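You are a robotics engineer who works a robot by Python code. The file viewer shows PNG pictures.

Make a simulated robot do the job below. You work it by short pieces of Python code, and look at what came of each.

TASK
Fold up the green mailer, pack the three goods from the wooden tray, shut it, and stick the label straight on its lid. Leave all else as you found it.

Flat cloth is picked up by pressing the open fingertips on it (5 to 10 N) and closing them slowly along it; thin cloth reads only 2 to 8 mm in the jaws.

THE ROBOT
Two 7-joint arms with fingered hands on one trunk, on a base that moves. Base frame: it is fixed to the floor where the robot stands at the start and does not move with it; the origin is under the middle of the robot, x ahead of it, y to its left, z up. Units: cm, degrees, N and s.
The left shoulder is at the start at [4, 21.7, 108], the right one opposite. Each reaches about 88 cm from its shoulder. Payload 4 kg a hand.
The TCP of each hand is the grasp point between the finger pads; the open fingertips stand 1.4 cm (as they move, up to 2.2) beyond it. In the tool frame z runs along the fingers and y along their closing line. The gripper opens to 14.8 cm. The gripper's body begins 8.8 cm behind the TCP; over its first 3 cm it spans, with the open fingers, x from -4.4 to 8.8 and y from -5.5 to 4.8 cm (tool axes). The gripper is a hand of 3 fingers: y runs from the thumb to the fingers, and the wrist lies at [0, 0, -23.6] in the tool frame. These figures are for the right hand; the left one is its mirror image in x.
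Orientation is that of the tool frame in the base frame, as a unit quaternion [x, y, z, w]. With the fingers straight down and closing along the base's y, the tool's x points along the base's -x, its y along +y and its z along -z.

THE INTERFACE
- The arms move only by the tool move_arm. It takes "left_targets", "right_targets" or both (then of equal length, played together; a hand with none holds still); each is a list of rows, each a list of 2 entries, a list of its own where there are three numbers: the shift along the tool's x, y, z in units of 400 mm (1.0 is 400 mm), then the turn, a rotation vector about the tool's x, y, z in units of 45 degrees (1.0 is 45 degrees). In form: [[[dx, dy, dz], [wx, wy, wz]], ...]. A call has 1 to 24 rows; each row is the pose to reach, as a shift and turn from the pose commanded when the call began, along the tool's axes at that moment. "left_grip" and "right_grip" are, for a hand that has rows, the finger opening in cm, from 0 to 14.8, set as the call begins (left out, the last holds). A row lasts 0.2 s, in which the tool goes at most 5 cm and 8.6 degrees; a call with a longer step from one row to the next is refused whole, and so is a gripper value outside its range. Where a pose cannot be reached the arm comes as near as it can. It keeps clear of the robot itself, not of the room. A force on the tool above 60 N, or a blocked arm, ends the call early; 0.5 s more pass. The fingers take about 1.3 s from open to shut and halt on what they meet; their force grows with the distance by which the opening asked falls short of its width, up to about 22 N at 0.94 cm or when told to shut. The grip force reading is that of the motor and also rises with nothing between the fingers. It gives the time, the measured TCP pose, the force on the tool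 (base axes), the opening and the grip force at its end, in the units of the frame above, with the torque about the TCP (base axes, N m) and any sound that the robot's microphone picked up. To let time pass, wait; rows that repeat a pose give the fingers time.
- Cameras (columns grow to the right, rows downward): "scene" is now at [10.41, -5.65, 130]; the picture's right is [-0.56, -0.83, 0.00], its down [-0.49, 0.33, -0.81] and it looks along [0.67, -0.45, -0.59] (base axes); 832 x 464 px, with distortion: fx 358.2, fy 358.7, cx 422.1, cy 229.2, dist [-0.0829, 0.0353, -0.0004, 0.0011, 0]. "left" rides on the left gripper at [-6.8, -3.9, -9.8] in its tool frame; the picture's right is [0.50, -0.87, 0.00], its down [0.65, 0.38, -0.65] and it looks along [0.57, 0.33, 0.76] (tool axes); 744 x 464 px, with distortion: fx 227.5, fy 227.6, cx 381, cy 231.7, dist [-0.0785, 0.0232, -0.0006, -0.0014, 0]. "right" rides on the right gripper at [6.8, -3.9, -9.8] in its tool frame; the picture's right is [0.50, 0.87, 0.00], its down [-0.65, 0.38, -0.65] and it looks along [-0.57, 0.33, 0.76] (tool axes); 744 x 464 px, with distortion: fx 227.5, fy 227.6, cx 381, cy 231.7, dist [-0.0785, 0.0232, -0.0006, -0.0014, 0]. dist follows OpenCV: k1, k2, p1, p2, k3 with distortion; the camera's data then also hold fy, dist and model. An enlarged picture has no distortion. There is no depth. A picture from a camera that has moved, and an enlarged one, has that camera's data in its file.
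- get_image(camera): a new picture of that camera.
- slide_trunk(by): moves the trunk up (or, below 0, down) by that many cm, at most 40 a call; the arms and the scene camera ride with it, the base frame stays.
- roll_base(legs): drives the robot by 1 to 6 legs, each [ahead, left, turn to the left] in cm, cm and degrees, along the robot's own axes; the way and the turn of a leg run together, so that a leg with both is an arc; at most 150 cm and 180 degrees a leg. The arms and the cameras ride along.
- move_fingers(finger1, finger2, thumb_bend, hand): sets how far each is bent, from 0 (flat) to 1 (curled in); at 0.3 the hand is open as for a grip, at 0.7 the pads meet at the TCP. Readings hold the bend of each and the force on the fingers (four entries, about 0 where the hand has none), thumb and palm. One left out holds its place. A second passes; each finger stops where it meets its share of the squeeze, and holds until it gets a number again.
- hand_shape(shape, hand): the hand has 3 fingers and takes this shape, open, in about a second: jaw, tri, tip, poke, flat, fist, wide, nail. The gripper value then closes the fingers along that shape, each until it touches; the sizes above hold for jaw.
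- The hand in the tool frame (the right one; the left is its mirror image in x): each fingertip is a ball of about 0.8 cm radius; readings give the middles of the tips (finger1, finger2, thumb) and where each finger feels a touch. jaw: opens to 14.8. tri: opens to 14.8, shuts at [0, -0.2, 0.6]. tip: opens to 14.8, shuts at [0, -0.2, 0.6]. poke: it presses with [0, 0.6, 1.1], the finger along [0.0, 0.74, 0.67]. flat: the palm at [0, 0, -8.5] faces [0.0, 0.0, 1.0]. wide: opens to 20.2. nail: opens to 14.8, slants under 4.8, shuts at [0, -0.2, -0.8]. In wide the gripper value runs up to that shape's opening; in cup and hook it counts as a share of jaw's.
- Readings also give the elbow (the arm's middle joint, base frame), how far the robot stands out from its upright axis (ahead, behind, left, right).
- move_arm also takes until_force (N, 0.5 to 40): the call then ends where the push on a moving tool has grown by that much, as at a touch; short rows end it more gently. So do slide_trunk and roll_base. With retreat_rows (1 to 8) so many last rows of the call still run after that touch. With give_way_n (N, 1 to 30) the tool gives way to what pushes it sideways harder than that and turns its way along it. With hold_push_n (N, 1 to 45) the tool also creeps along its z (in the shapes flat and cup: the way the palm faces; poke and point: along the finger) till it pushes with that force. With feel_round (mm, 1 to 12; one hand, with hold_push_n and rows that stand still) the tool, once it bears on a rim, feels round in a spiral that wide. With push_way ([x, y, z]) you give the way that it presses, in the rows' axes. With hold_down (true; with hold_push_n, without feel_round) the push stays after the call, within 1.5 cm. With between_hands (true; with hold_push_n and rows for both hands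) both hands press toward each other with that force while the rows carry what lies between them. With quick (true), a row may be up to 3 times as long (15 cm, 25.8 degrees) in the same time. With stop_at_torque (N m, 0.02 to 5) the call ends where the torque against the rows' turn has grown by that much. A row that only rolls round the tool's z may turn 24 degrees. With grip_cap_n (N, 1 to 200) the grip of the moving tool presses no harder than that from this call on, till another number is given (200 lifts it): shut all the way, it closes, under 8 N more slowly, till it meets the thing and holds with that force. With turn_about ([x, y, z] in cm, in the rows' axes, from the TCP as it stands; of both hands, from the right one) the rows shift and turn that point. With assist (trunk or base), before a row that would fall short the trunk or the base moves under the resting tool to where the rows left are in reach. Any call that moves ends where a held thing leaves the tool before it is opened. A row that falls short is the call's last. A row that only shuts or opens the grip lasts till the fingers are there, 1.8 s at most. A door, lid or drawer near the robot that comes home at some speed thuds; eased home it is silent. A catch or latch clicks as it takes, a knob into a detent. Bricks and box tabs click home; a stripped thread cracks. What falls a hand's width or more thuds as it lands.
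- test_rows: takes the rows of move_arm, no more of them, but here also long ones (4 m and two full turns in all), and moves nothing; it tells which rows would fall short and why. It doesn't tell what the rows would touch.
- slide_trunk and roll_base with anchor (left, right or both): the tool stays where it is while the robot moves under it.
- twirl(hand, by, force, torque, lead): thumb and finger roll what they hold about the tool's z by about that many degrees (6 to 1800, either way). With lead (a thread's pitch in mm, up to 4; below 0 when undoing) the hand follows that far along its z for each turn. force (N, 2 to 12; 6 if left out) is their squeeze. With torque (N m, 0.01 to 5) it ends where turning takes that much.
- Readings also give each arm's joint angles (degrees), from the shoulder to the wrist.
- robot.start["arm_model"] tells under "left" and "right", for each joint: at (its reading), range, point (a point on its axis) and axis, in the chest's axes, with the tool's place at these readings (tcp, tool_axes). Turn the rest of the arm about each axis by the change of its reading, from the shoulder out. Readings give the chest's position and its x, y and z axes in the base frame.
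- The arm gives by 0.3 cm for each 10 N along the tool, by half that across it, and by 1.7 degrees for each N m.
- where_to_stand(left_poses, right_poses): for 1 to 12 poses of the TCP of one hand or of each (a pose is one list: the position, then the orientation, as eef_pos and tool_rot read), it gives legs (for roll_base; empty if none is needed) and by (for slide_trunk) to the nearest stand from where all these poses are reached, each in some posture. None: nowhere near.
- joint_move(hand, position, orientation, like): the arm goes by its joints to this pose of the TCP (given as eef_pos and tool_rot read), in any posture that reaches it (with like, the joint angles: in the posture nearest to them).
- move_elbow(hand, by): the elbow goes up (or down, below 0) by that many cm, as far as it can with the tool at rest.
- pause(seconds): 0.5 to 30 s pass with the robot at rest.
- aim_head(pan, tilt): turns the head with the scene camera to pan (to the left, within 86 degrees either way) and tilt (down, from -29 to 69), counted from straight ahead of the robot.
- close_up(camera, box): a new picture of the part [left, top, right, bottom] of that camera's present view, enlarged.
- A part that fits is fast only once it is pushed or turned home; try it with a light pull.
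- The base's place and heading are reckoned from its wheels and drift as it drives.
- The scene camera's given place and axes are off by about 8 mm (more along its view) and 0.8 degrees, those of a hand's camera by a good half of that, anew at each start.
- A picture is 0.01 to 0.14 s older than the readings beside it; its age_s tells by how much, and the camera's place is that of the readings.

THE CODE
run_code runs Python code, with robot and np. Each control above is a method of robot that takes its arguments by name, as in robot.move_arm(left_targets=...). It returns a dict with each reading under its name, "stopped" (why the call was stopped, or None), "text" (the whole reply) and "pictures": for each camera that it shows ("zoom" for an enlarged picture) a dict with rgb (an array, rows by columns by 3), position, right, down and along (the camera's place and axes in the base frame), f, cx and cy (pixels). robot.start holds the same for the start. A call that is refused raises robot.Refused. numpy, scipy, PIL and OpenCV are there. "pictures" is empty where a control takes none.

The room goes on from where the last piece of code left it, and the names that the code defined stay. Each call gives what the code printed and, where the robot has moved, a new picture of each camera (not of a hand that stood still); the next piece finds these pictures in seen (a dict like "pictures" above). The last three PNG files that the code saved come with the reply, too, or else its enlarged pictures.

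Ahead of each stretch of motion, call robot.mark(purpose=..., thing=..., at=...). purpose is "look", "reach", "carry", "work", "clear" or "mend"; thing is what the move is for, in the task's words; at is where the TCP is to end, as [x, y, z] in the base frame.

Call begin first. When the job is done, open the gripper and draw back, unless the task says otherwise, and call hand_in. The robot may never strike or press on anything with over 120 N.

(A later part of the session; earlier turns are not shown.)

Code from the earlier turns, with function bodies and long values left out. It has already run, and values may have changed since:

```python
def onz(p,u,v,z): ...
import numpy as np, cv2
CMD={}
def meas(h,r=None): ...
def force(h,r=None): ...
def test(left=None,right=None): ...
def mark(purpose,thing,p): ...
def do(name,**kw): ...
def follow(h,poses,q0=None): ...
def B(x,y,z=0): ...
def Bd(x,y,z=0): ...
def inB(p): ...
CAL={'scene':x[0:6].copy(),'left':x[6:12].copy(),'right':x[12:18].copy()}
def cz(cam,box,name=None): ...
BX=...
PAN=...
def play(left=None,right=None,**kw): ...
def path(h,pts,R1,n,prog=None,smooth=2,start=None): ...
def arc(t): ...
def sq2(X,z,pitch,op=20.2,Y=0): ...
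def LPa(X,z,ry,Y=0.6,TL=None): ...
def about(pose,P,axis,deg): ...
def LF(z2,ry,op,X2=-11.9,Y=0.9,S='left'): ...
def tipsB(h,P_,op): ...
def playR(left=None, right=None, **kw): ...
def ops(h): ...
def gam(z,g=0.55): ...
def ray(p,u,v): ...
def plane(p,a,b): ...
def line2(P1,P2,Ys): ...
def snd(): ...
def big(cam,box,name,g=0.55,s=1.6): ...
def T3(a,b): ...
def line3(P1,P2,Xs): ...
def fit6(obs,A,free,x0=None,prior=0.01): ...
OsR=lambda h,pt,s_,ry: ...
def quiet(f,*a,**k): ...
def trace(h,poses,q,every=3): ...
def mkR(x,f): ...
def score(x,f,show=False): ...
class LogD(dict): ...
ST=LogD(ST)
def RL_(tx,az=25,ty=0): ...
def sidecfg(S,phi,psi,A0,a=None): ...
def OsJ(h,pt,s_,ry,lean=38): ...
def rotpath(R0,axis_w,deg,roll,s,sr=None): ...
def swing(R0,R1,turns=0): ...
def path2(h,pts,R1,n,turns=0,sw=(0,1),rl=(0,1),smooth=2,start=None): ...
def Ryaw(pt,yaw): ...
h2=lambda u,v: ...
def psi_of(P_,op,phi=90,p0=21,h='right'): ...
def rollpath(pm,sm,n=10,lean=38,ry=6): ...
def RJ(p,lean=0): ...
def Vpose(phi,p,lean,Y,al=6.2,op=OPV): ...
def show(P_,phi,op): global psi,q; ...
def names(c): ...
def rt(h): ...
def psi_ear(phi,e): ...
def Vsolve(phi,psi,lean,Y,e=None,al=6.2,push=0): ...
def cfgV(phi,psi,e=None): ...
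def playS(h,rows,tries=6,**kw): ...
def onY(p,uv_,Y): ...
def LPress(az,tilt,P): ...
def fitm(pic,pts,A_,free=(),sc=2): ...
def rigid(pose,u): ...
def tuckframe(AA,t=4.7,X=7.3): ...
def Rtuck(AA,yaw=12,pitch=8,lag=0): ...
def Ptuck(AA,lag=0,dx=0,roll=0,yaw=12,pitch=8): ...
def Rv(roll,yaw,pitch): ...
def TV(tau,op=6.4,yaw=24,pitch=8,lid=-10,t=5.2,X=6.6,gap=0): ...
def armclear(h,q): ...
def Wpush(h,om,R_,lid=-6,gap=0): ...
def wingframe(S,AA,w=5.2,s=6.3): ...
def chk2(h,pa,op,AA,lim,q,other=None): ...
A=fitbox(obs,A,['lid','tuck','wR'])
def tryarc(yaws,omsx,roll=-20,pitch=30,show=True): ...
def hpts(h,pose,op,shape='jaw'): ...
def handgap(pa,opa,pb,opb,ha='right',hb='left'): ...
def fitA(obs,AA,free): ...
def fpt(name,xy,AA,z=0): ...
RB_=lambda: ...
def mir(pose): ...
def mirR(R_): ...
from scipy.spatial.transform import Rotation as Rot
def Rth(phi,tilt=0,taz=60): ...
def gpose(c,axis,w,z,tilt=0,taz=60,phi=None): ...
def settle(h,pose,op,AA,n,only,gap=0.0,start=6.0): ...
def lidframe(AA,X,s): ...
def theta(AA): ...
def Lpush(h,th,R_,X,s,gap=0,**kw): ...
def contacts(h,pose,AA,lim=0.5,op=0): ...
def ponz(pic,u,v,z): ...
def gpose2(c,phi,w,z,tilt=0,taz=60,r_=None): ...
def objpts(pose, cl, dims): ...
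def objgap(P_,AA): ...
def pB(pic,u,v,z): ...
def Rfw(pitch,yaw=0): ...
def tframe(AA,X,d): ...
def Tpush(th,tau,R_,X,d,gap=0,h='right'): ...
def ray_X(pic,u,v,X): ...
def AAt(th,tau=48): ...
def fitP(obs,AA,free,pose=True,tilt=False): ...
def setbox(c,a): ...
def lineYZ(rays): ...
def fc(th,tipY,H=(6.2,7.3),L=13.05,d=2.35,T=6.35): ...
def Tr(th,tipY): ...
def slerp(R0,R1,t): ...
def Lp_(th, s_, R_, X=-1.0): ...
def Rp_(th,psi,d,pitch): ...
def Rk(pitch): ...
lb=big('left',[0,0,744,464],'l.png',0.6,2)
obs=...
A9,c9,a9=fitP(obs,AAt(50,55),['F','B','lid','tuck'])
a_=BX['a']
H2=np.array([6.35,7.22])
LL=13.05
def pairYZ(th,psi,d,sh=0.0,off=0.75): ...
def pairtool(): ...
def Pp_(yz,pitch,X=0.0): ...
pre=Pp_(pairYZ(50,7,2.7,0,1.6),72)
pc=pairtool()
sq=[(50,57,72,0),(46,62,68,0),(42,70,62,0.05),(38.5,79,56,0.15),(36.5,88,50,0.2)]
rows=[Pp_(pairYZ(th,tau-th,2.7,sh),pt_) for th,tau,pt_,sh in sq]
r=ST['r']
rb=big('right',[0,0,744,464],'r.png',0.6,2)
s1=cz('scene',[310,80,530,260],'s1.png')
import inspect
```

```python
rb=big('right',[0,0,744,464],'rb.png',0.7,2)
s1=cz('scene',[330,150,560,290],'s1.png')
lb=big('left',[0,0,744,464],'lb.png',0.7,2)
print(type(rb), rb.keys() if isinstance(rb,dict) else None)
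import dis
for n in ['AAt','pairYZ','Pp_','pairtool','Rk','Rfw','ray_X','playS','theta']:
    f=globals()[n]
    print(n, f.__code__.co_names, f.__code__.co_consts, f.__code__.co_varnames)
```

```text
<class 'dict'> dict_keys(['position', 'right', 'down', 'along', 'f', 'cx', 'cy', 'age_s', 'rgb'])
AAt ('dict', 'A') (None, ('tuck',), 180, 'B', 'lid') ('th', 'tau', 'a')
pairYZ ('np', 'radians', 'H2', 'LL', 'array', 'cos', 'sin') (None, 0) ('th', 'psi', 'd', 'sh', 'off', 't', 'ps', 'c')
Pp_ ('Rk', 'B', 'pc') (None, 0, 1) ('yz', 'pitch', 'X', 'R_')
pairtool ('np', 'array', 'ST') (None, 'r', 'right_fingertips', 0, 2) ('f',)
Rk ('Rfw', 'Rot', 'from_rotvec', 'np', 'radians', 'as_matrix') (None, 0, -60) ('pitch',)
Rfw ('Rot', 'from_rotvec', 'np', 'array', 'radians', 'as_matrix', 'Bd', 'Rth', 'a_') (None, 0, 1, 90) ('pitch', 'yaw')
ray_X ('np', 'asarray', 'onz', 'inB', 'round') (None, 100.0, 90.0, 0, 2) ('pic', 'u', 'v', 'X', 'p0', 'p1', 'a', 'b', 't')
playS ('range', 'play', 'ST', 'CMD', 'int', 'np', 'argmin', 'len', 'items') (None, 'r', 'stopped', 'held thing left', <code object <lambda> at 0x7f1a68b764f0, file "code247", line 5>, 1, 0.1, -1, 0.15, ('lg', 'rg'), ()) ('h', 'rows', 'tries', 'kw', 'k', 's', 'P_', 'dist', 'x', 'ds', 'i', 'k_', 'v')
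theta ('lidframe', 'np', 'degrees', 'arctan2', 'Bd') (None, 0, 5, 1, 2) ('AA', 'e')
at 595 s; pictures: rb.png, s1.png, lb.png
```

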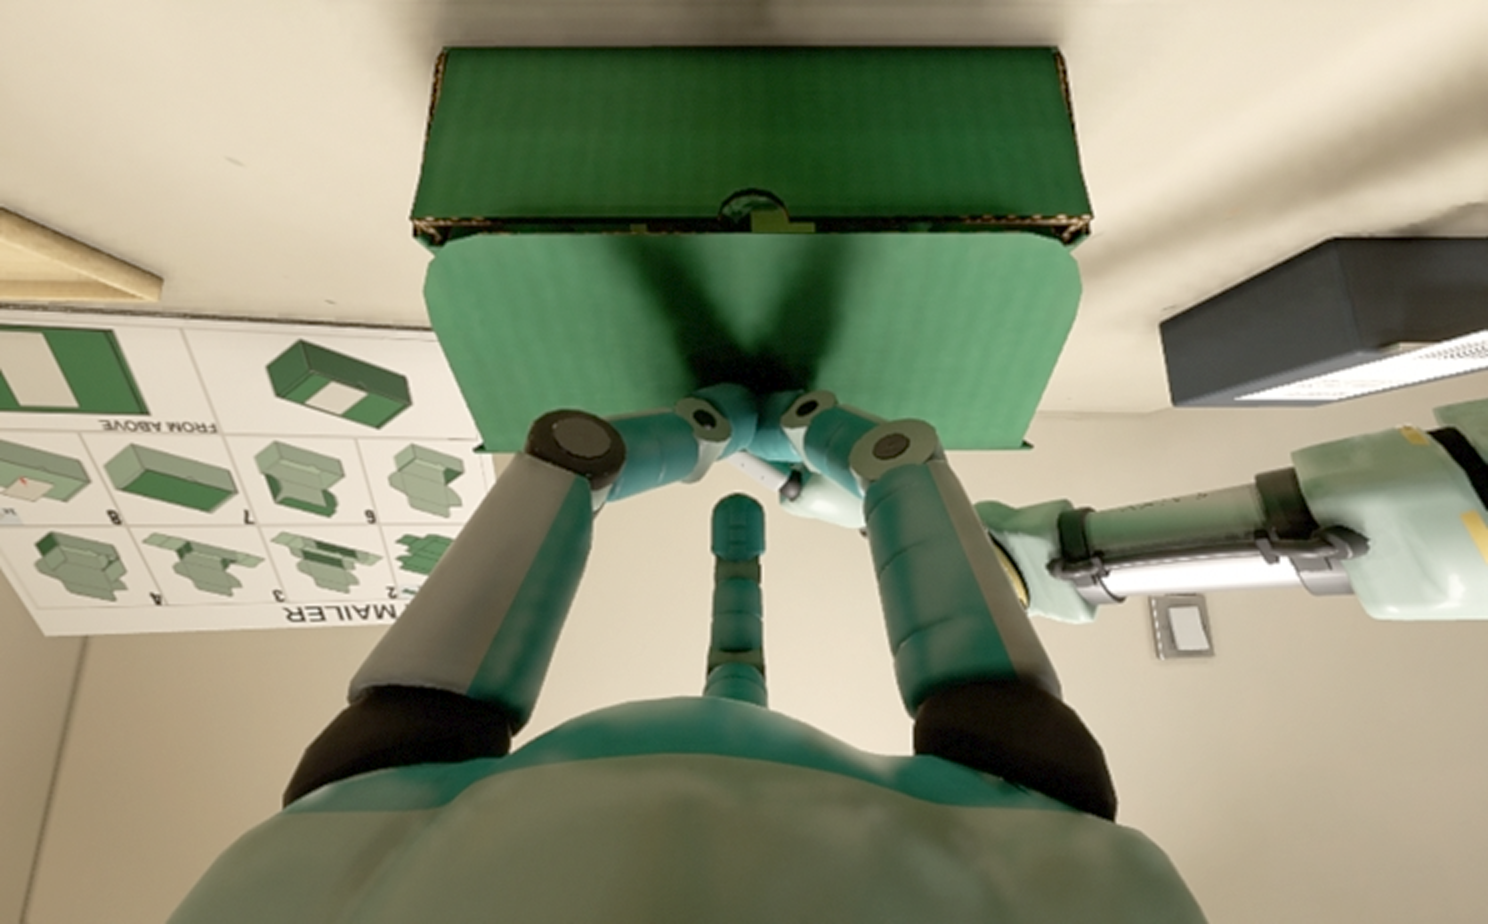

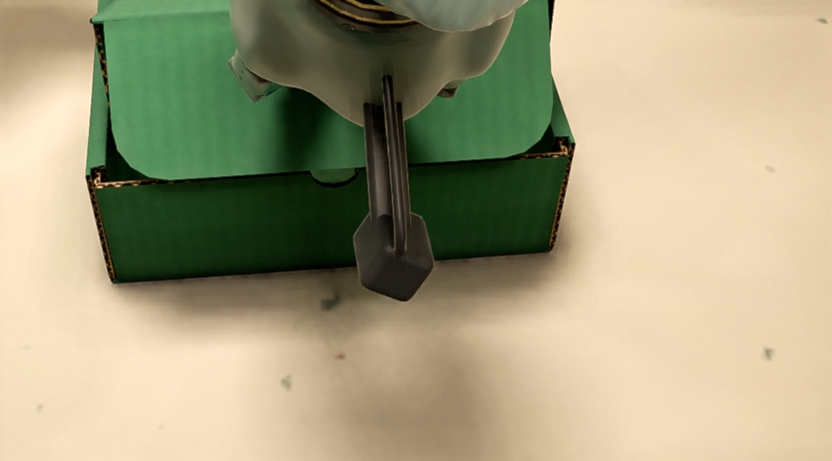

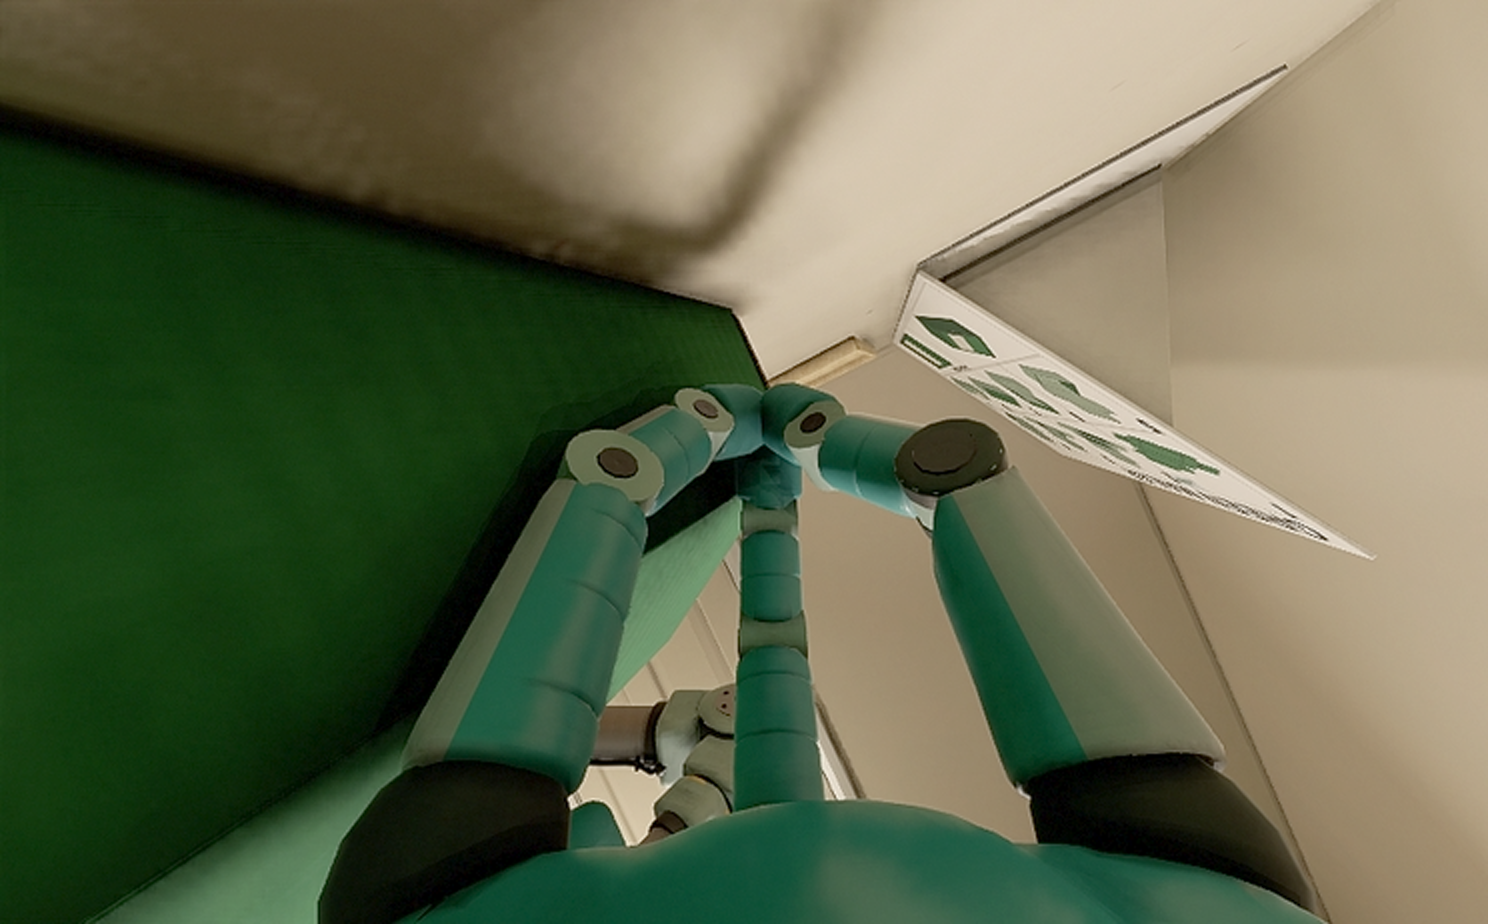

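```python
s1=cz('scene',[315,120,515,260],'s1.png')
print(s1['rgb'].shape)
for nm,(u,v) in dict(lidR=(474,449),lidL=(1033,447),tipR=(478,233),tipL=(1030,234),wallR=(413,218),wallL=(1093,218),footR=(445,48),footL=(1058,47),sideR=(425,285),sideL=(1082,285)).items():
    sg=1 if nm.endswith('R') else -1
    print(nm,[ray_X(rb,u,v,sg*X) for X in (9.5,10,10.5,11)])
print(A.keys() if hasattr(A,'keys') else A)
```

```text
(461, 832, 3)
lidR [array([  9.5 , -41.73,  -0.36]), array([ 10.  , -42.98,  -1.29]), array([ 10.5 , -44.22,  -2.22]), array([ 11.  , -45.46,  -3.15])]
lidL [array([ -9.5 , -15.51,  19.3 ]), array([-10.  , -15.33,  19.44]), array([-10.5 , -15.15,  19.58]), array([-11.  , -14.97,  19.72])]
tipR [array([  9.5 , -37.67,  19.23]), array([ 10.  , -38.69,  19.38]), array([ 10.5 , -39.71,  19.53]), array([ 11.  , -40.72,  19.68])]
tipL [array([ -9.5 , -16.01,  16.13]), array([-10.  , -15.86,  16.11]), array([-10.5 , -15.7 ,  16.09]), array([-11.  , -15.54,  16.07])]
wallR [array([  9.5 , -68.78,  27.42]), array([ 10.  , -71.51,  28.02]), array([ 10.5 , -74.23,  28.62]), array([ 11.  , -76.96,  29.21])]
wallL [array([ -9.5 , -16.33,  15.95]), array([-10.  , -16.19,  15.92]), array([-10.5 , -16.04,  15.89]), array([-11.  , -15.9 ,  15.86])]
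footR [array([  9.5 , -42.41,  44.01]), array([ 10.  , -43.69,  45.52]), array([ 10.5 , -44.97,  47.03]), array([ 11.  , -46.25,  48.54])]
footL [array([ -9.5 , -16.58,  13.48]), array([-10.  , -16.45,  13.32]), array([-10.5 , -16.32,  13.17]), array([-11.  , -16.19,  13.01])]
sideR [array([  9.5 , -58.99,  12.78]), array([ 10.  , -61.17,  12.58]), array([ 10.5 , -63.36,  12.37]), array([ 11.  , -65.55,  12.16])]
sideL [array([ -9.5 , -16.13,  16.87]), array([-10.  , -15.98,  16.89]), array([-10.5 , -15.83,  16.9 ]), array([-11.  , -15.68,  16.92])]
dict_keys(['B', 'lid', 'wR', 'tuck', 'eBL', 'eBR', 'wL', 'F', 'eFR', 'eFL', 'sL', 'aL', 'bL', 'sR', 'aR', 'bR'])
at 595 s; pictures: s1.png
```

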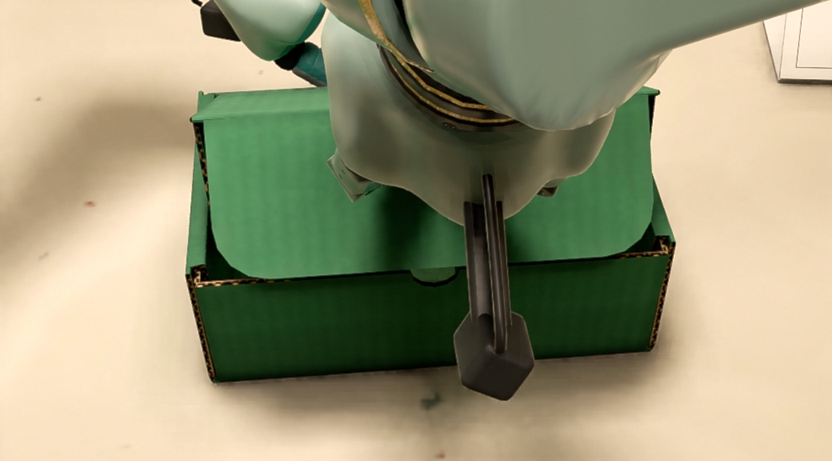

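```python
print(rb['rgb'].shape, rb['f'], rb['cx'], rb['cy'], h2(474,449))
def rayB(pic,u,v):
    a=np.array(inB(onz(pic,u,v,100.0))); b=np.array(inB(onz(pic,u,v,90.0)))
    d=(b-a)/np.linalg.norm(b-a)
    return a,d
def triB(*obs):
    M=np.zeros((3,3)); r=np.zeros(3); L=[]
    for pic,u,v in obs:
        a,d=rayB(pic,u,v); P=np.eye(3)-np.outer(d,d); M+=P; r+=P@a; L.append((a,P))
    x=np.linalg.solve(M,r)
    return np.round(x,2), [round(float(np.linalg.norm(P@(x-a))),2) for a,P in L]
for nm,(u,v) in dict(lidR=(474,449),lidL=(1033,447),tipR=(478,233),tipL=(1030,234),wallR=(413,218),wallL=(1093,218),footR=(445,48),footL=(1058,47),sideR=(425,285),sideL=(1082,285)).items():
    sg=1 if nm.endswith('R') else -1
    print(nm,[tuple(ray_X(rb,*h2(u,v),sg*X)) for X in (9,9.5,10,10.5,11)])
print('lidL',triB((rb,*h2(1033,447)),(s1,191,120)))
print('lidR',triB((rb,*h2(474,449)),(s1,660,92)))
print('wallL',triB((rb,*h2(1093,218)),(s1,193,287)))
print('wallR',triB((rb,*h2(413,218)),(s1,672,254)))
print('footL',triB((rb,*h2(1058,47)),(s1,213,382)))
print('footR',triB((rb,*h2(445,48)),(s1,655,351)))
print('tipL',triB((rb,*h2(1030,234)),(s1,262,278)))
print('tipR',triB((rb,*h2(478,233)),(s1,605,257)))
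```

```text
(462, 744, 3) 212.9 376.5 230.0 (236.75, 224.25)
lidR [(np.float64(9.0), np.float64(-6.03), np.float64(14.04)), (np.float64(9.5), np.float64(-5.27), np.float64(13.89)), (np.float64(10.0), np.float64(-4.51), np.float64(13.75)), (np.float64(10.5), np.float64(-3.75), np.float64(13.6)), (np.float64(11.0), np.float64(-2.98), np.float64(13.46))]
lidL [(np.float64(-9.0), np.float64(-5.3), np.float64(13.89)), (np.float64(-9.5), np.float64(-4.56), np.float64(13.74)), (np.float64(-10.0), np.float64(-3.82), np.float64(13.6)), (np.float64(-10.5), np.float64(-3.09), np.float64(13.46)), (np.float64(-11.0), np.float64(-2.35), np.float64(13.32))]
tipR [(np.float64(9.0), np.float64(-6.89), np.float64(7.24)), (np.float64(9.5), np.float64(-6.18), np.float64(6.7)), (np.float64(10.0), np.float64(-5.47), np.float64(6.16)), (np.float64(10.5), np.float64(-4.76), np.float64(5.62)), (np.float64(11.0), np.float64(-4.05), np.float64(5.08))]
tipL [(np.float64(-9.0), np.float64(-6.32), np.float64(6.82)), (np.float64(-9.5), np.float64(-5.63), np.float64(6.3)), (np.float64(-10.0), np.float64(-4.95), np.float64(5.78)), (np.float64(-10.5), np.float64(-4.27), np.float64(5.27)), (np.float64(-11.0), np.float64(-3.59), np.float64(4.75))]
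wallR [(np.float64(9.0), np.float64(-9.3), np.float64(8.65)), (np.float64(9.5), np.float64(-8.73), np.float64(8.19)), (np.float64(10.0), np.float64(-8.16), np.float64(7.73)), (np.float64(10.5), np.float64(-7.59), np.float64(7.27)), (np.float64(11.0), np.float64(-7.02), np.float64(6.81))]
wallL [(np.float64(-9.0), np.float64(-8.75), np.float64(8.18)), (np.float64(-9.5), np.float64(-8.2), np.float64(7.73)), (np.float64(-10.0), np.float64(-7.64), np.float64(7.29)), (np.float64(-10.5), np.float64(-7.09), np.float64(6.84)), (np.float64(-11.0), np.float64(-6.54), np.float64(6.4))]
footR [(np.float64(9.0), np.float64(-9.03), np.float64(3.06)), (np.float64(9.5), np.float64(-8.44), np.float64(2.27)), (np.float64(10.0), np.float64(-7.85), np.float64(1.49)), (np.float64(10.5), np.float64(-7.26), np.float64(0.71)), (np.float64(11.0), np.float64(-6.68), np.float64(-0.08))]
footL [(np.float64(-9.0), np.float64(-8.41), np.float64(2.11)), (np.float64(-9.5), np.float64(-7.84), np.float64(1.34)), (np.float64(-10.0), np.float64(-7.27), np.float64(0.57)), (np.float64(-10.5), np.float64(-6.7), np.float64(-0.2)), (np.float64(-11.0), np.float64(-6.13), np.float64(-0.97))]
sideR [(np.float64(9.0), np.float64(-8.67), np.float64(10.12)), (np.float64(9.5), np.float64(-8.06), np.float64(9.74)), (np.float64(10.0), np.float64(-7.45), np.float64(9.37)), (np.float64(10.5), np.float64(-6.84), np.float64(9.0)), (np.float64(11.0), np.float64(-6.24), np.float64(8.62))]
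sideL [(np.float64(-9.0), np.float64(-8.1), np.float64(9.76)), (np.float64(-9.5), np.float64(-7.51), np.float64(9.4)), (np.float64(-10.0), np.float64(-6.92), np.float64(9.04)), (np.float64(-10.5), np.float64(-6.33), np.float64(8.68)), (np.float64(-11.0), np.float64(-5.75), np.float64(8.32))]
lidL (array([-10.02,  -3.79,  13.6 ]), [0.0, 0.0])
lidR (array([ 9.9 , -4.27, 13.83]), [0.23, 0.23])
wallL (array([-10.94,  -6.54,   6.5 ]), [0.08, 0.08])
wallR (array([10.56, -7.37,  7.29]), [0.16, 0.16])
footL (array([-11.1 ,  -5.93,  -0.92]), [0.2, 0.2])
footR (array([10.79, -6.9 ,  0.36]), [0.09, 0.09])
tipL (array([-7.66, -8.06,  8.24]), [0.08, 0.08])
tipR (array([ 6.87, -9.7 ,  9.6 ]), [0.19, 0.19])
at 595 s; pictures: none, as the robot has not moved
```

```python
for k in ['lid','tuck','F','B','wR','wL']:
    print(k, PAN[k])
print(A)
print(CAL)
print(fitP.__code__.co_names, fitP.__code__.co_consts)
AA=AAt(30,90)
for k in ['lid','tuck','F']:
    print(k,[np.round(inB(fpt(k,xy,AA)),2) for xy in PAN[k][-1]] if False else '')
```

```text
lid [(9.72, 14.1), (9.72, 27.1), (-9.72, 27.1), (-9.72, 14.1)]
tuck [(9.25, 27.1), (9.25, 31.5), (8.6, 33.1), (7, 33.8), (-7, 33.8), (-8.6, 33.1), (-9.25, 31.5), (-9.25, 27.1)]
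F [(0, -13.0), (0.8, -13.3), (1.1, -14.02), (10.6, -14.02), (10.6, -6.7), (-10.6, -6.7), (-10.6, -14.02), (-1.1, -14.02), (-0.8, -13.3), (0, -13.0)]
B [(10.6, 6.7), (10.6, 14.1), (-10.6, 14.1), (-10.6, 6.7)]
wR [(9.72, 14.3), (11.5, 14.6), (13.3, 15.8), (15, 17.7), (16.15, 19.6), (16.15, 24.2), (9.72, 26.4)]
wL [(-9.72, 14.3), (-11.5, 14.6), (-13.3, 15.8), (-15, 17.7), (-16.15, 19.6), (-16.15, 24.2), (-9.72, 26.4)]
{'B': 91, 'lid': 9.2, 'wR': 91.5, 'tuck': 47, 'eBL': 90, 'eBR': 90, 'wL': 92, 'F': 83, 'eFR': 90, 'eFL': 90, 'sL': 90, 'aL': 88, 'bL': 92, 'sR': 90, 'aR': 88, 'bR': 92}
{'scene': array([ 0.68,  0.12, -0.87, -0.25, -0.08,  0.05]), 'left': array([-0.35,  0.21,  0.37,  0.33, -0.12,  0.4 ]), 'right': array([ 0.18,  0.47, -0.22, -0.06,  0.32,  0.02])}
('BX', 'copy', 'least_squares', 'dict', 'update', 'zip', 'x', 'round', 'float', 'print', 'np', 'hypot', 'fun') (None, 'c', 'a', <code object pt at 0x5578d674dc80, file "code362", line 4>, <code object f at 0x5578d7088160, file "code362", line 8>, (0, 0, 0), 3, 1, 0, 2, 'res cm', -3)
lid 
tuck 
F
at 595 s; pictures: none, as the robot has not moved
```

```python
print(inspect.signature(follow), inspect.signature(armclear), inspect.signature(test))
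print(CMD['right'][0] if isinstance(CMD['right'],(tuple,list)) else CMD['right'])
print(pc, pairtool())
P0=Pp_((-6.39,13.47),50); print(P0)
print(meas('right'))
q=np.array(ST['r']['right_joints']) if 'right_joints' in ST['r'] else None
print([k for k in ST['r'].keys()])
```

```text
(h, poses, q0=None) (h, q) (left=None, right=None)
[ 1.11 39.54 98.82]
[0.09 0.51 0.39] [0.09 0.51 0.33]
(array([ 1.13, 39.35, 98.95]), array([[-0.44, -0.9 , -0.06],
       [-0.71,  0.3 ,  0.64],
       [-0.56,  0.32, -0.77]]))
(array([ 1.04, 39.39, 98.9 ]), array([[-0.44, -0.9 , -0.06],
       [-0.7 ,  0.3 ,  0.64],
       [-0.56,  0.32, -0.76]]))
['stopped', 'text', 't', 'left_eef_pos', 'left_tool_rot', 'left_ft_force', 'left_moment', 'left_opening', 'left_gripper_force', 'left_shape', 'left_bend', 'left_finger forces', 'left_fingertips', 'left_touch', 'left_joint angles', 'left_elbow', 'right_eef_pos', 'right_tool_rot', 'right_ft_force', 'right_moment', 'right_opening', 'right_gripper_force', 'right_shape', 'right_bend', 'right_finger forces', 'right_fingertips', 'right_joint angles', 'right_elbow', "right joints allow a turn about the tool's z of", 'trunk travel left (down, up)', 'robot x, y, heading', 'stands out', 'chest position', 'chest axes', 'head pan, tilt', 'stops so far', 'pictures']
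at 595 s; pictures: none, as the robot has not moved
```

```python
def pairB(pose): return np.array(inB(pose[0]+pose[1]@pc))
print(pairB(CMD['right']), pairB(meas('right')))
q0=np.array(ST['r']['right_joint angles'])
for pit in (50,42,36,30):
    P=Pp_((-5.5,13.0),pit)
    q,err=follow('right',[P],q0)
    print(pit,np.round(q),err,armclear('right',q))
print(ST['r']['text'])
```

```text
[ 0.   -6.21 13.34] [-0.08 -6.35 13.42]
50 [ 110.   18.  -94.  124.  102. -108.   76.] 0.00017461652374325208 31.7
42 [ 109.   17.  -97.  129.   94. -112.   85.] 0.0006757595748460014 29.7
36 [ 109.   16. -100.  133.   89. -117.   93.] 0.0013391072800228423 28.2
30 [ 108.   14. -104.  136.   85. -123.  101.] 0.0021582449977229946 26.5
t: 595.3
left_eef_pos: [78.04, -55.79, 91.35]
left_tool_rot: [0.647, -0.604, 0.34, 0.317]
left_ft_force: [2.6, 0.9, -0.6]
left_moment: [-0.02, -0.01, -0.15]
left_opening: 0.02
left_gripper_force: 22.4
left_shape: wide
left_bend: [0.7, 0.7, 0.7]
left_finger forces: [3.0, 0.0, 0.0, 0.1, 0.1, 0.0]
left_fingertips: [[-0.46, 0.62, 0.74], [0.68, 0.41, 0.6], [0.03, -0.43, 0.55]]
left_touch: [[-3.09, 2.95, -3.71], -, -]
left_joint angles: [77.0, 15.2, -61.3, 50.6, -92.7, 88.1, -0.8]
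left_elbow: [50.23, -27.94, 101.29]
right_eef_pos: [61.95, -56.28, 98.9]
right_tool_rot: [0.154, 0.927, 0.121, 0.321]
right_ft_force: [-3.8, -1.5, 2.3]
right_moment: [0.01, 0.01, 0.01]
right_opening: 0.0
right_gripper_force: 0.0
right_shape: fingers
right_bend: [0.71, 0.5, 0.7]
right_finger forces: [0.0, 0.0, 0.0, 0.0, 0.0, 0.0]
right_fingertips: [[0.13, 0.97, 0.39], [-3.87, 2.25, 0.55], [0.05, 0.04, 0.26]]
right_joint angles: [111.4, 17.4, -94.1, 125.2, 103.4, -108.3, 78.7]
right_elbow: [53.88, -86.17, 120.87]
right joints allow a turn about the tool's z of: [90.0, -270.0]
trunk travel left (down, up): [-25.0, 25.6]
robot x, y, heading: [13.84, -60.28, 5.8]
stands out: [70.9, 27.6, 36.7, 36.1]
chest position: [14.32, -60.11, 107.97]
chest axes: [[0.9948, 0.1022, -0.0047], [-0.1022, 0.9948, -0.0001], [0.0046, 0.0006, 1.0]]
head pan, tilt: [0.0, 47.9]
stops so far: 1
at 595 s; pictures: none, as the robot has not moved
```

```python
def rowsP(y0,p0,y1,p1,n):
    y0=np.array(y0,float); y1=np.array(y1,float)
    return [Pp_(tuple(y0+(y1-y0)*k/n),p0+(p1-p0)*k/n) for k in range(1,n+1)]
def fB(h): 
    f=np.array(force(h)); return np.round([f@Bd(1,0,0),f@Bd(0,1,0),f[2]],1)
rows=rowsP((-6.21,13.34),50,(-5.45,12.95),38,5)
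mark('work','tuck of the mailer lid',rows[-1][0])
playS('right',rows)
print(ST['r']['stopped'], pairB(meas('right')), rt('right'), force('right'), force('left'))
rb=big('right',[0,0,744,464],'rb.png',0.7,2)
s1=cz('scene',[315,120,515,260],'s1.png')
```

```text
>> 596.8 ['stops so far: 1']
None [-0.14 -5.82 13.1 ] [[-0.57, -5.66, 13.46], [0.34, -3.03, 16.38], [0.29, -6.04, 13.02]] [ 2.56 -8.21  5.3 ] [-1.11  7.66  0.1 ]
at 597 s; pictures: scene, right, rb.png, s1.png
```

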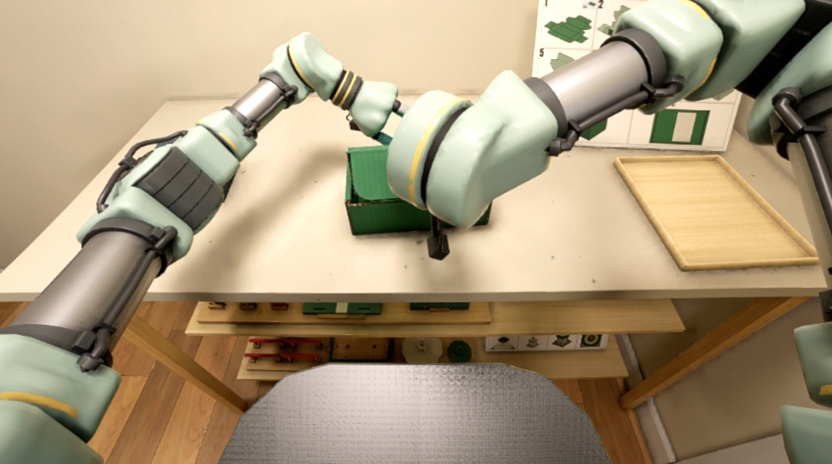

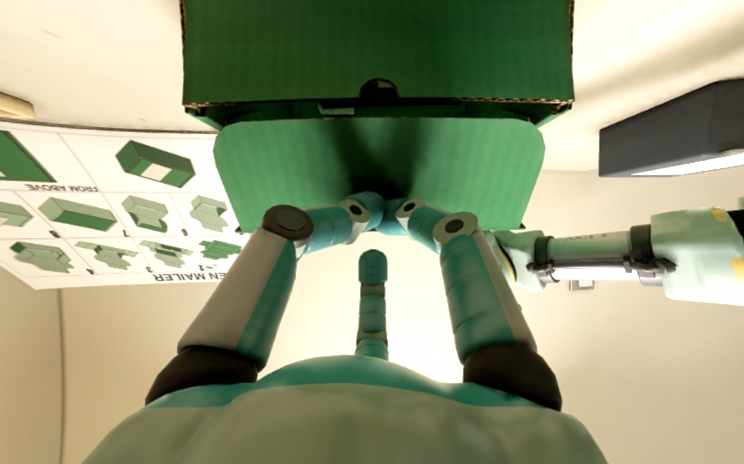

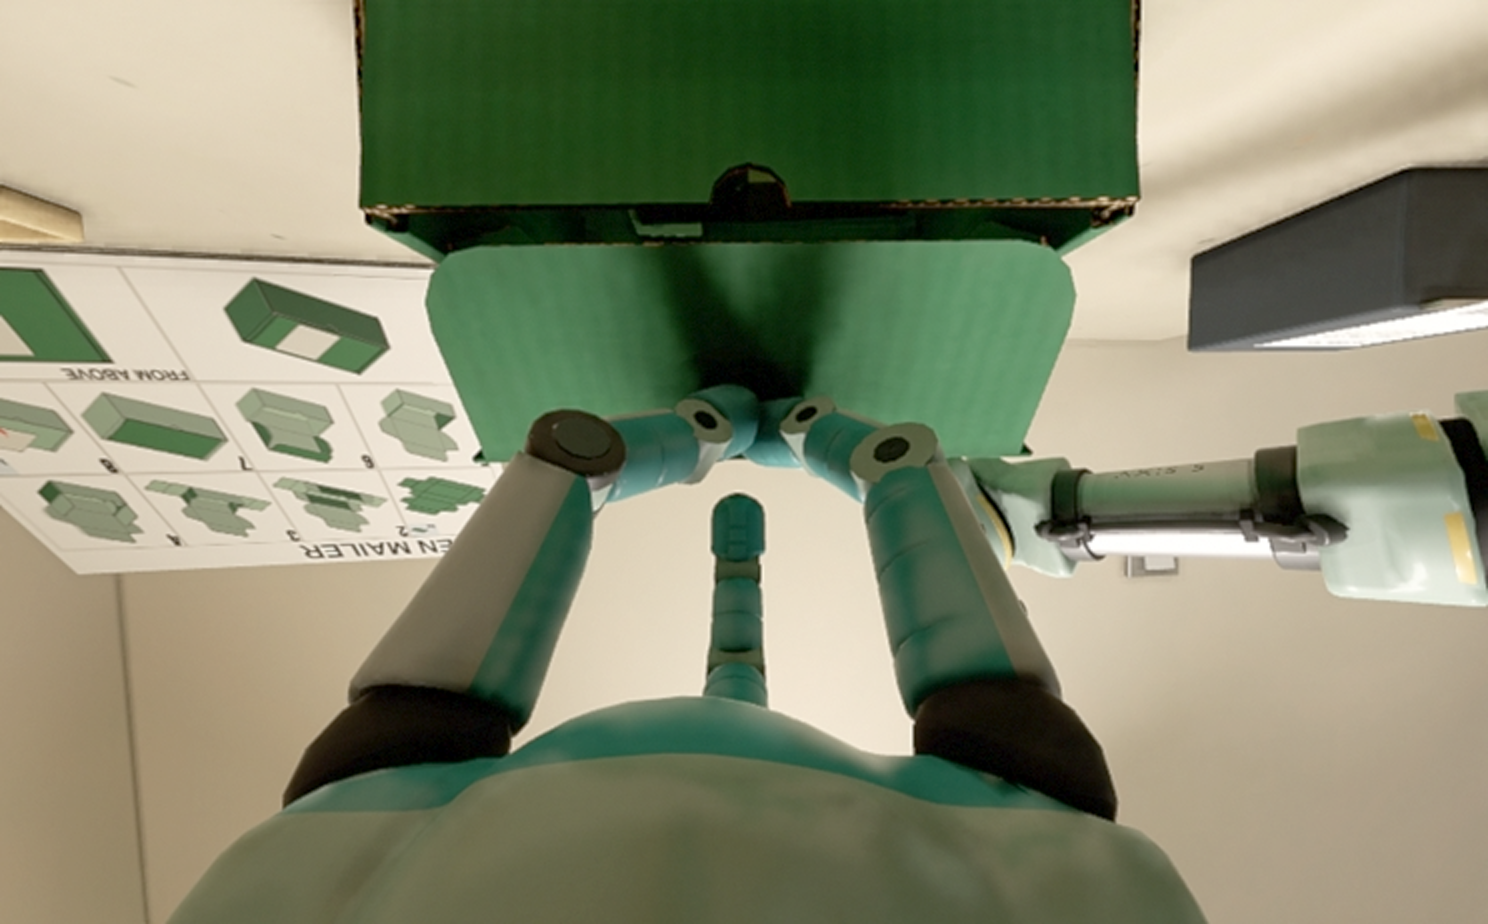

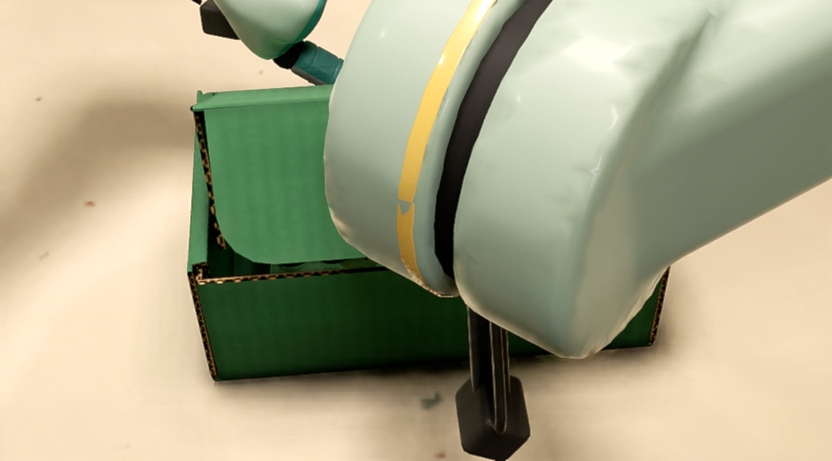

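```python
def symYZ(pic,pR,pL,X):
    a=np.array(ray_X(pic,*h2(*pR),X)); b=np.array(ray_X(pic,*h2(*pL),-X))
    # depth from width: find the ray parameter pair with equal Y
    oa,da=rayB(pic,*h2(*pR)); ob,db=rayB(pic,*h2(*pL))
    cam=np.array(inB(onz(pic,*h2(*pR),100.0)))
    return np.round((a+b)[1:]/2,2)
def lidstate(pic,lidR,lidL,sR,sL,wR,wL,tip):
    c=symYZ(pic,lidR,lidL,9.72); s=symYZ(pic,sR,sL,9.25); w=symYZ(pic,wR,wL,10.6)
    t=(s-c)/np.linalg.norm(s-c); psi=np.degrees(np.arctan2(-t[1],-t[0])); th=np.degrees(np.arctan2(c[1]-H2[1],H2[0]-c[0]))
    o,d=rayB(pic,*h2(*tip))
    M=np.array([[t[0],-d[1]],[t[1],-d[2]]]); k=np.linalg.solve(M,o[1:]-c)
    pr=pairB(meas('right'))[1:]-c
    print('crease',c,'side',s,'wall',w,'th',round(th,1),'psi',round(psi,1),'tau',round(th+psi,1),'tip',np.round(c+k[0]*t,2),'len',round(k[0],2),'d',round(pr@t,2),'off',round(pr@np.array([t[1],-t[0]]),2))
lidstate(rb,(474,461),(1033,454),(426,303),(1076,296),(362,208),(1138,199),(750,242))
```

```text
crease [-4.14 14.07] side [-6.62  9.48] wall [-6.99  7.01] th 33.1 psi 61.6 tau 94.8 tip [-7.32  8.19] len 6.68 d 1.65 off 1.02
at 597 s; pictures: none, as the robot has not moved
```

```python
rows=rowsP((-5.45,12.95),38,(-5.0,12.55),32,4)
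mark('work','tuck of the mailer lid',rows[-1][0])
playS('right',rows)
print(ST['r']['stopped'], pairB(meas('right')), rt('right'), force('right'), force('left'))
rb=big('right',[0,0,744,464],'rb.png',0.7,2)
s1=cz('scene',[315,120,515,260],'s1.png')
```

```text
>> 598.2 ['stops so far: 1']
None [-0.01 -5.02 12.48] [[1.82, -5.83, 14.83], [0.47, -2.59, 16.03], [-0.46, -5.45, 13.15]] [ 2.6 -4.9  3.7] [-2.49  4.08 -0.1 ]
at 598 s; pictures: scene, right, rb.png, s1.png
```

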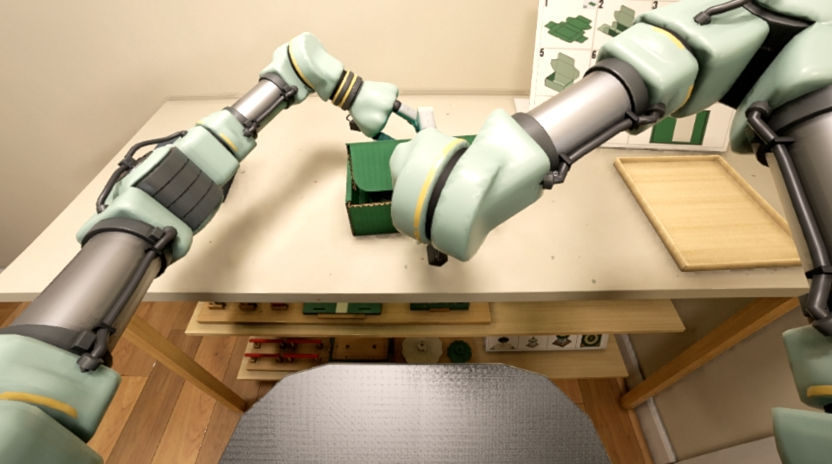

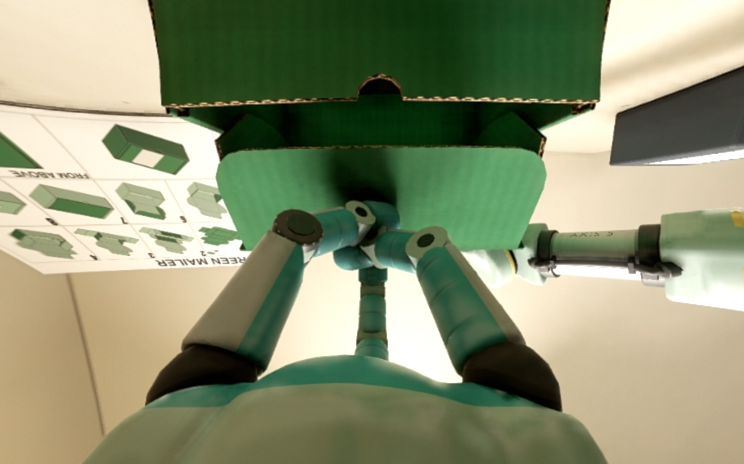

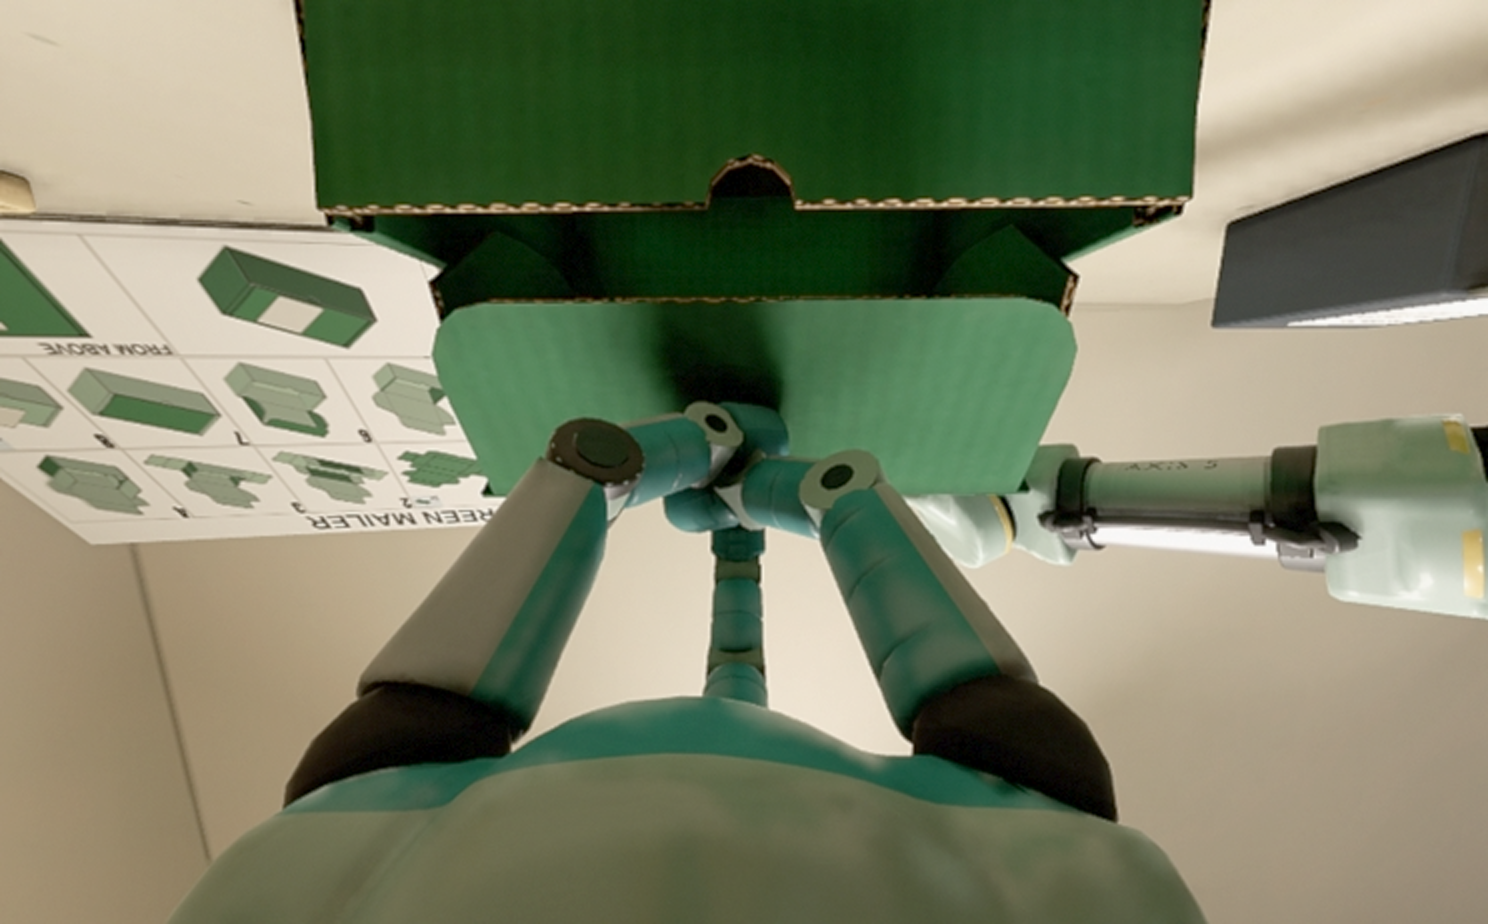

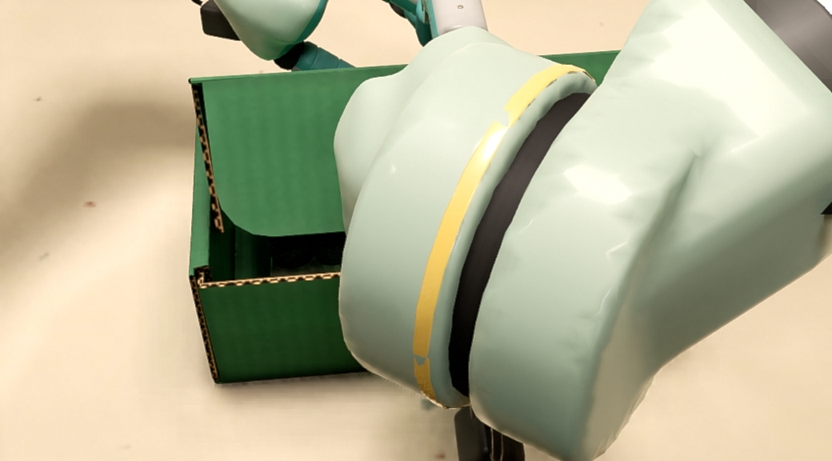

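```python
lidstate(rb,(483,495),(1028,490),(433,352),(1077,343),(317,210),(1193,197),(750,300))
print(ST['r']['text'])
```

```text
crease [-3.38 15.02] side [-5.63 10.23] wall [-7.07  6.99] th 38.7 psi 64.8 tau 103.6 tip [-6.19  9.04] len 6.61 d 3.0 off 0.4
t: 598.2
left_eef_pos: [78.03, -55.73, 91.4]
left_tool_rot: [0.646, -0.606, 0.339, 0.318]
left_ft_force: [3.8, 2.9, -0.1]
left_moment: [0.0, -0.04, -0.29]
left_opening: 0.02
left_gripper_force: 22.1
left_shape: wide
left_bend: [0.71, 0.7, 0.7]
left_finger forces: [5.0, 0.1, 0.0, 0.1, 0.0, 0.0]
left_fingertips: [[-0.46, 0.62, 0.74], [0.72, 0.23, 0.58], [0.03, -0.43, 0.55]]
left_touch: [[-3.13, 2.89, -3.76], -, -]
left_joint angles: [77.1, 15.1, -61.4, 50.2, -92.7, 88.4, -1.3]
left_elbow: [50.15, -27.74, 101.24]
right_eef_pos: [63.24, -56.11, 97.83]
right_tool_rot: [0.142, 0.863, 0.174, 0.452]
right_ft_force: [-4.6, -3.1, 3.7]
right_moment: [0.02, -0.05, 0.05]
right_opening: 1.32
right_gripper_force: 0.0
right_shape: fingers
right_bend: [0.85, 0.5, 0.88]
right_finger forces: [0.1, 0.0, 0.0, 0.0, 0.0, 0.1]
right_fingertips: [[-2.17, -0.27, -1.57], [-3.87, 2.25, 0.55], [0.03, 1.08, -0.33]]
right_joint angles: [109.1, 14.4, -103.3, 134.6, 85.4, -119.6, 98.1]
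right_elbow: [54.9, -84.16, 119.26]
right joints allow a turn about the tool's z of: [70.0, -270.0]
trunk travel left (down, up): [-25.0, 25.6]
robot x, y, heading: [13.84, -60.28, 5.8]
stands out: [71.0, 27.6, 36.6, 35.3]
chest position: [14.34, -60.08, 108.0]
chest axes: [[0.9948, 0.1022, -0.0048], [-0.1022, 0.9948, -0.0003], [0.0048, 0.0008, 1.0]]
head pan, tilt: [0.0, 47.9]
stops so far: 1
at 598 s; pictures: none, as the robot has not moved
```

```python
def arcrows(start,anchor_tool,dth,dr,n,dpitch=0,pitch0=None):
    # move the tool point anchor_tool on an arc about the lid hinge; hand pitch changes by dpitch
    p,R=start
    a=np.array(inB(p+R@anchor_tool)); v=a[1:]-H2; r=np.hypot(*v); an=np.arctan2(v[1],-v[0])
    rows=[]
    ex=Bd(1,0,0)
    for k in range(1,n+1):
        s=k/n; an2=an-np.radians(dth)*s; r2=r+dr*min(1,2*s)
        yz=H2+r2*np.array([-np.cos(an2),np.sin(an2)])
        R2=Rot.from_rotvec(-np.array(ex)*np.radians(dpitch*s)).as_matrix()@R
        rows.append((B(a[0],yz[0],yz[1])-R2@anchor_tool,R2))
    return rows
thb=np.array(ST['r']['right_fingertips'][2])
rows=arcrows(CMD['right'],thb,9.5,-0.15,7)
print([np.round(inB(r[0]+r[1]@thb),2) for r in rows])
print(np.round(Rot.from_rotvec(-np.array(Bd(1,0,0))*np.radians(10)).as_matrix()@Rk(32)-Rk(42),3))
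mark('work','lid of the mailer',rows[-1][0])
playS('right',rows)
print(ST['r']['stopped'], rt('right'), force('right'), force('left'), ST['r']['right_bend'])
rb=big('right',[0,0,744,464],'rb.png',0.7,2)
s1=cz('scene',[315,120,515,260],'s1.png')
```

```text
[array([-0.46, -5.53, 12.92]), array([-0.46, -5.62, 12.61]), array([-0.46, -5.71, 12.31]), array([-0.46, -5.8 , 12.02]), array([-0.46, -5.91, 11.73]), array([-0.46, -6.02, 11.44]), array([-0.46, -6.11, 11.14])]
[[-0. -0. -0.]
 [ 0. -0.  0.]
 [-0.  0.  0.]]
   >> 599.9 ['stops so far: 1']
None [[2.27, -6.75, 12.96], [0.54, -3.14, 14.06], [-0.5, -6.35, 11.4]] [ 1.38 -5.98  2.7 ] [-1.43  4.57  0.1 ] [0.87, 0.5, 0.93]
at 600 s; pictures: scene, right, rb.png, s1.png
```

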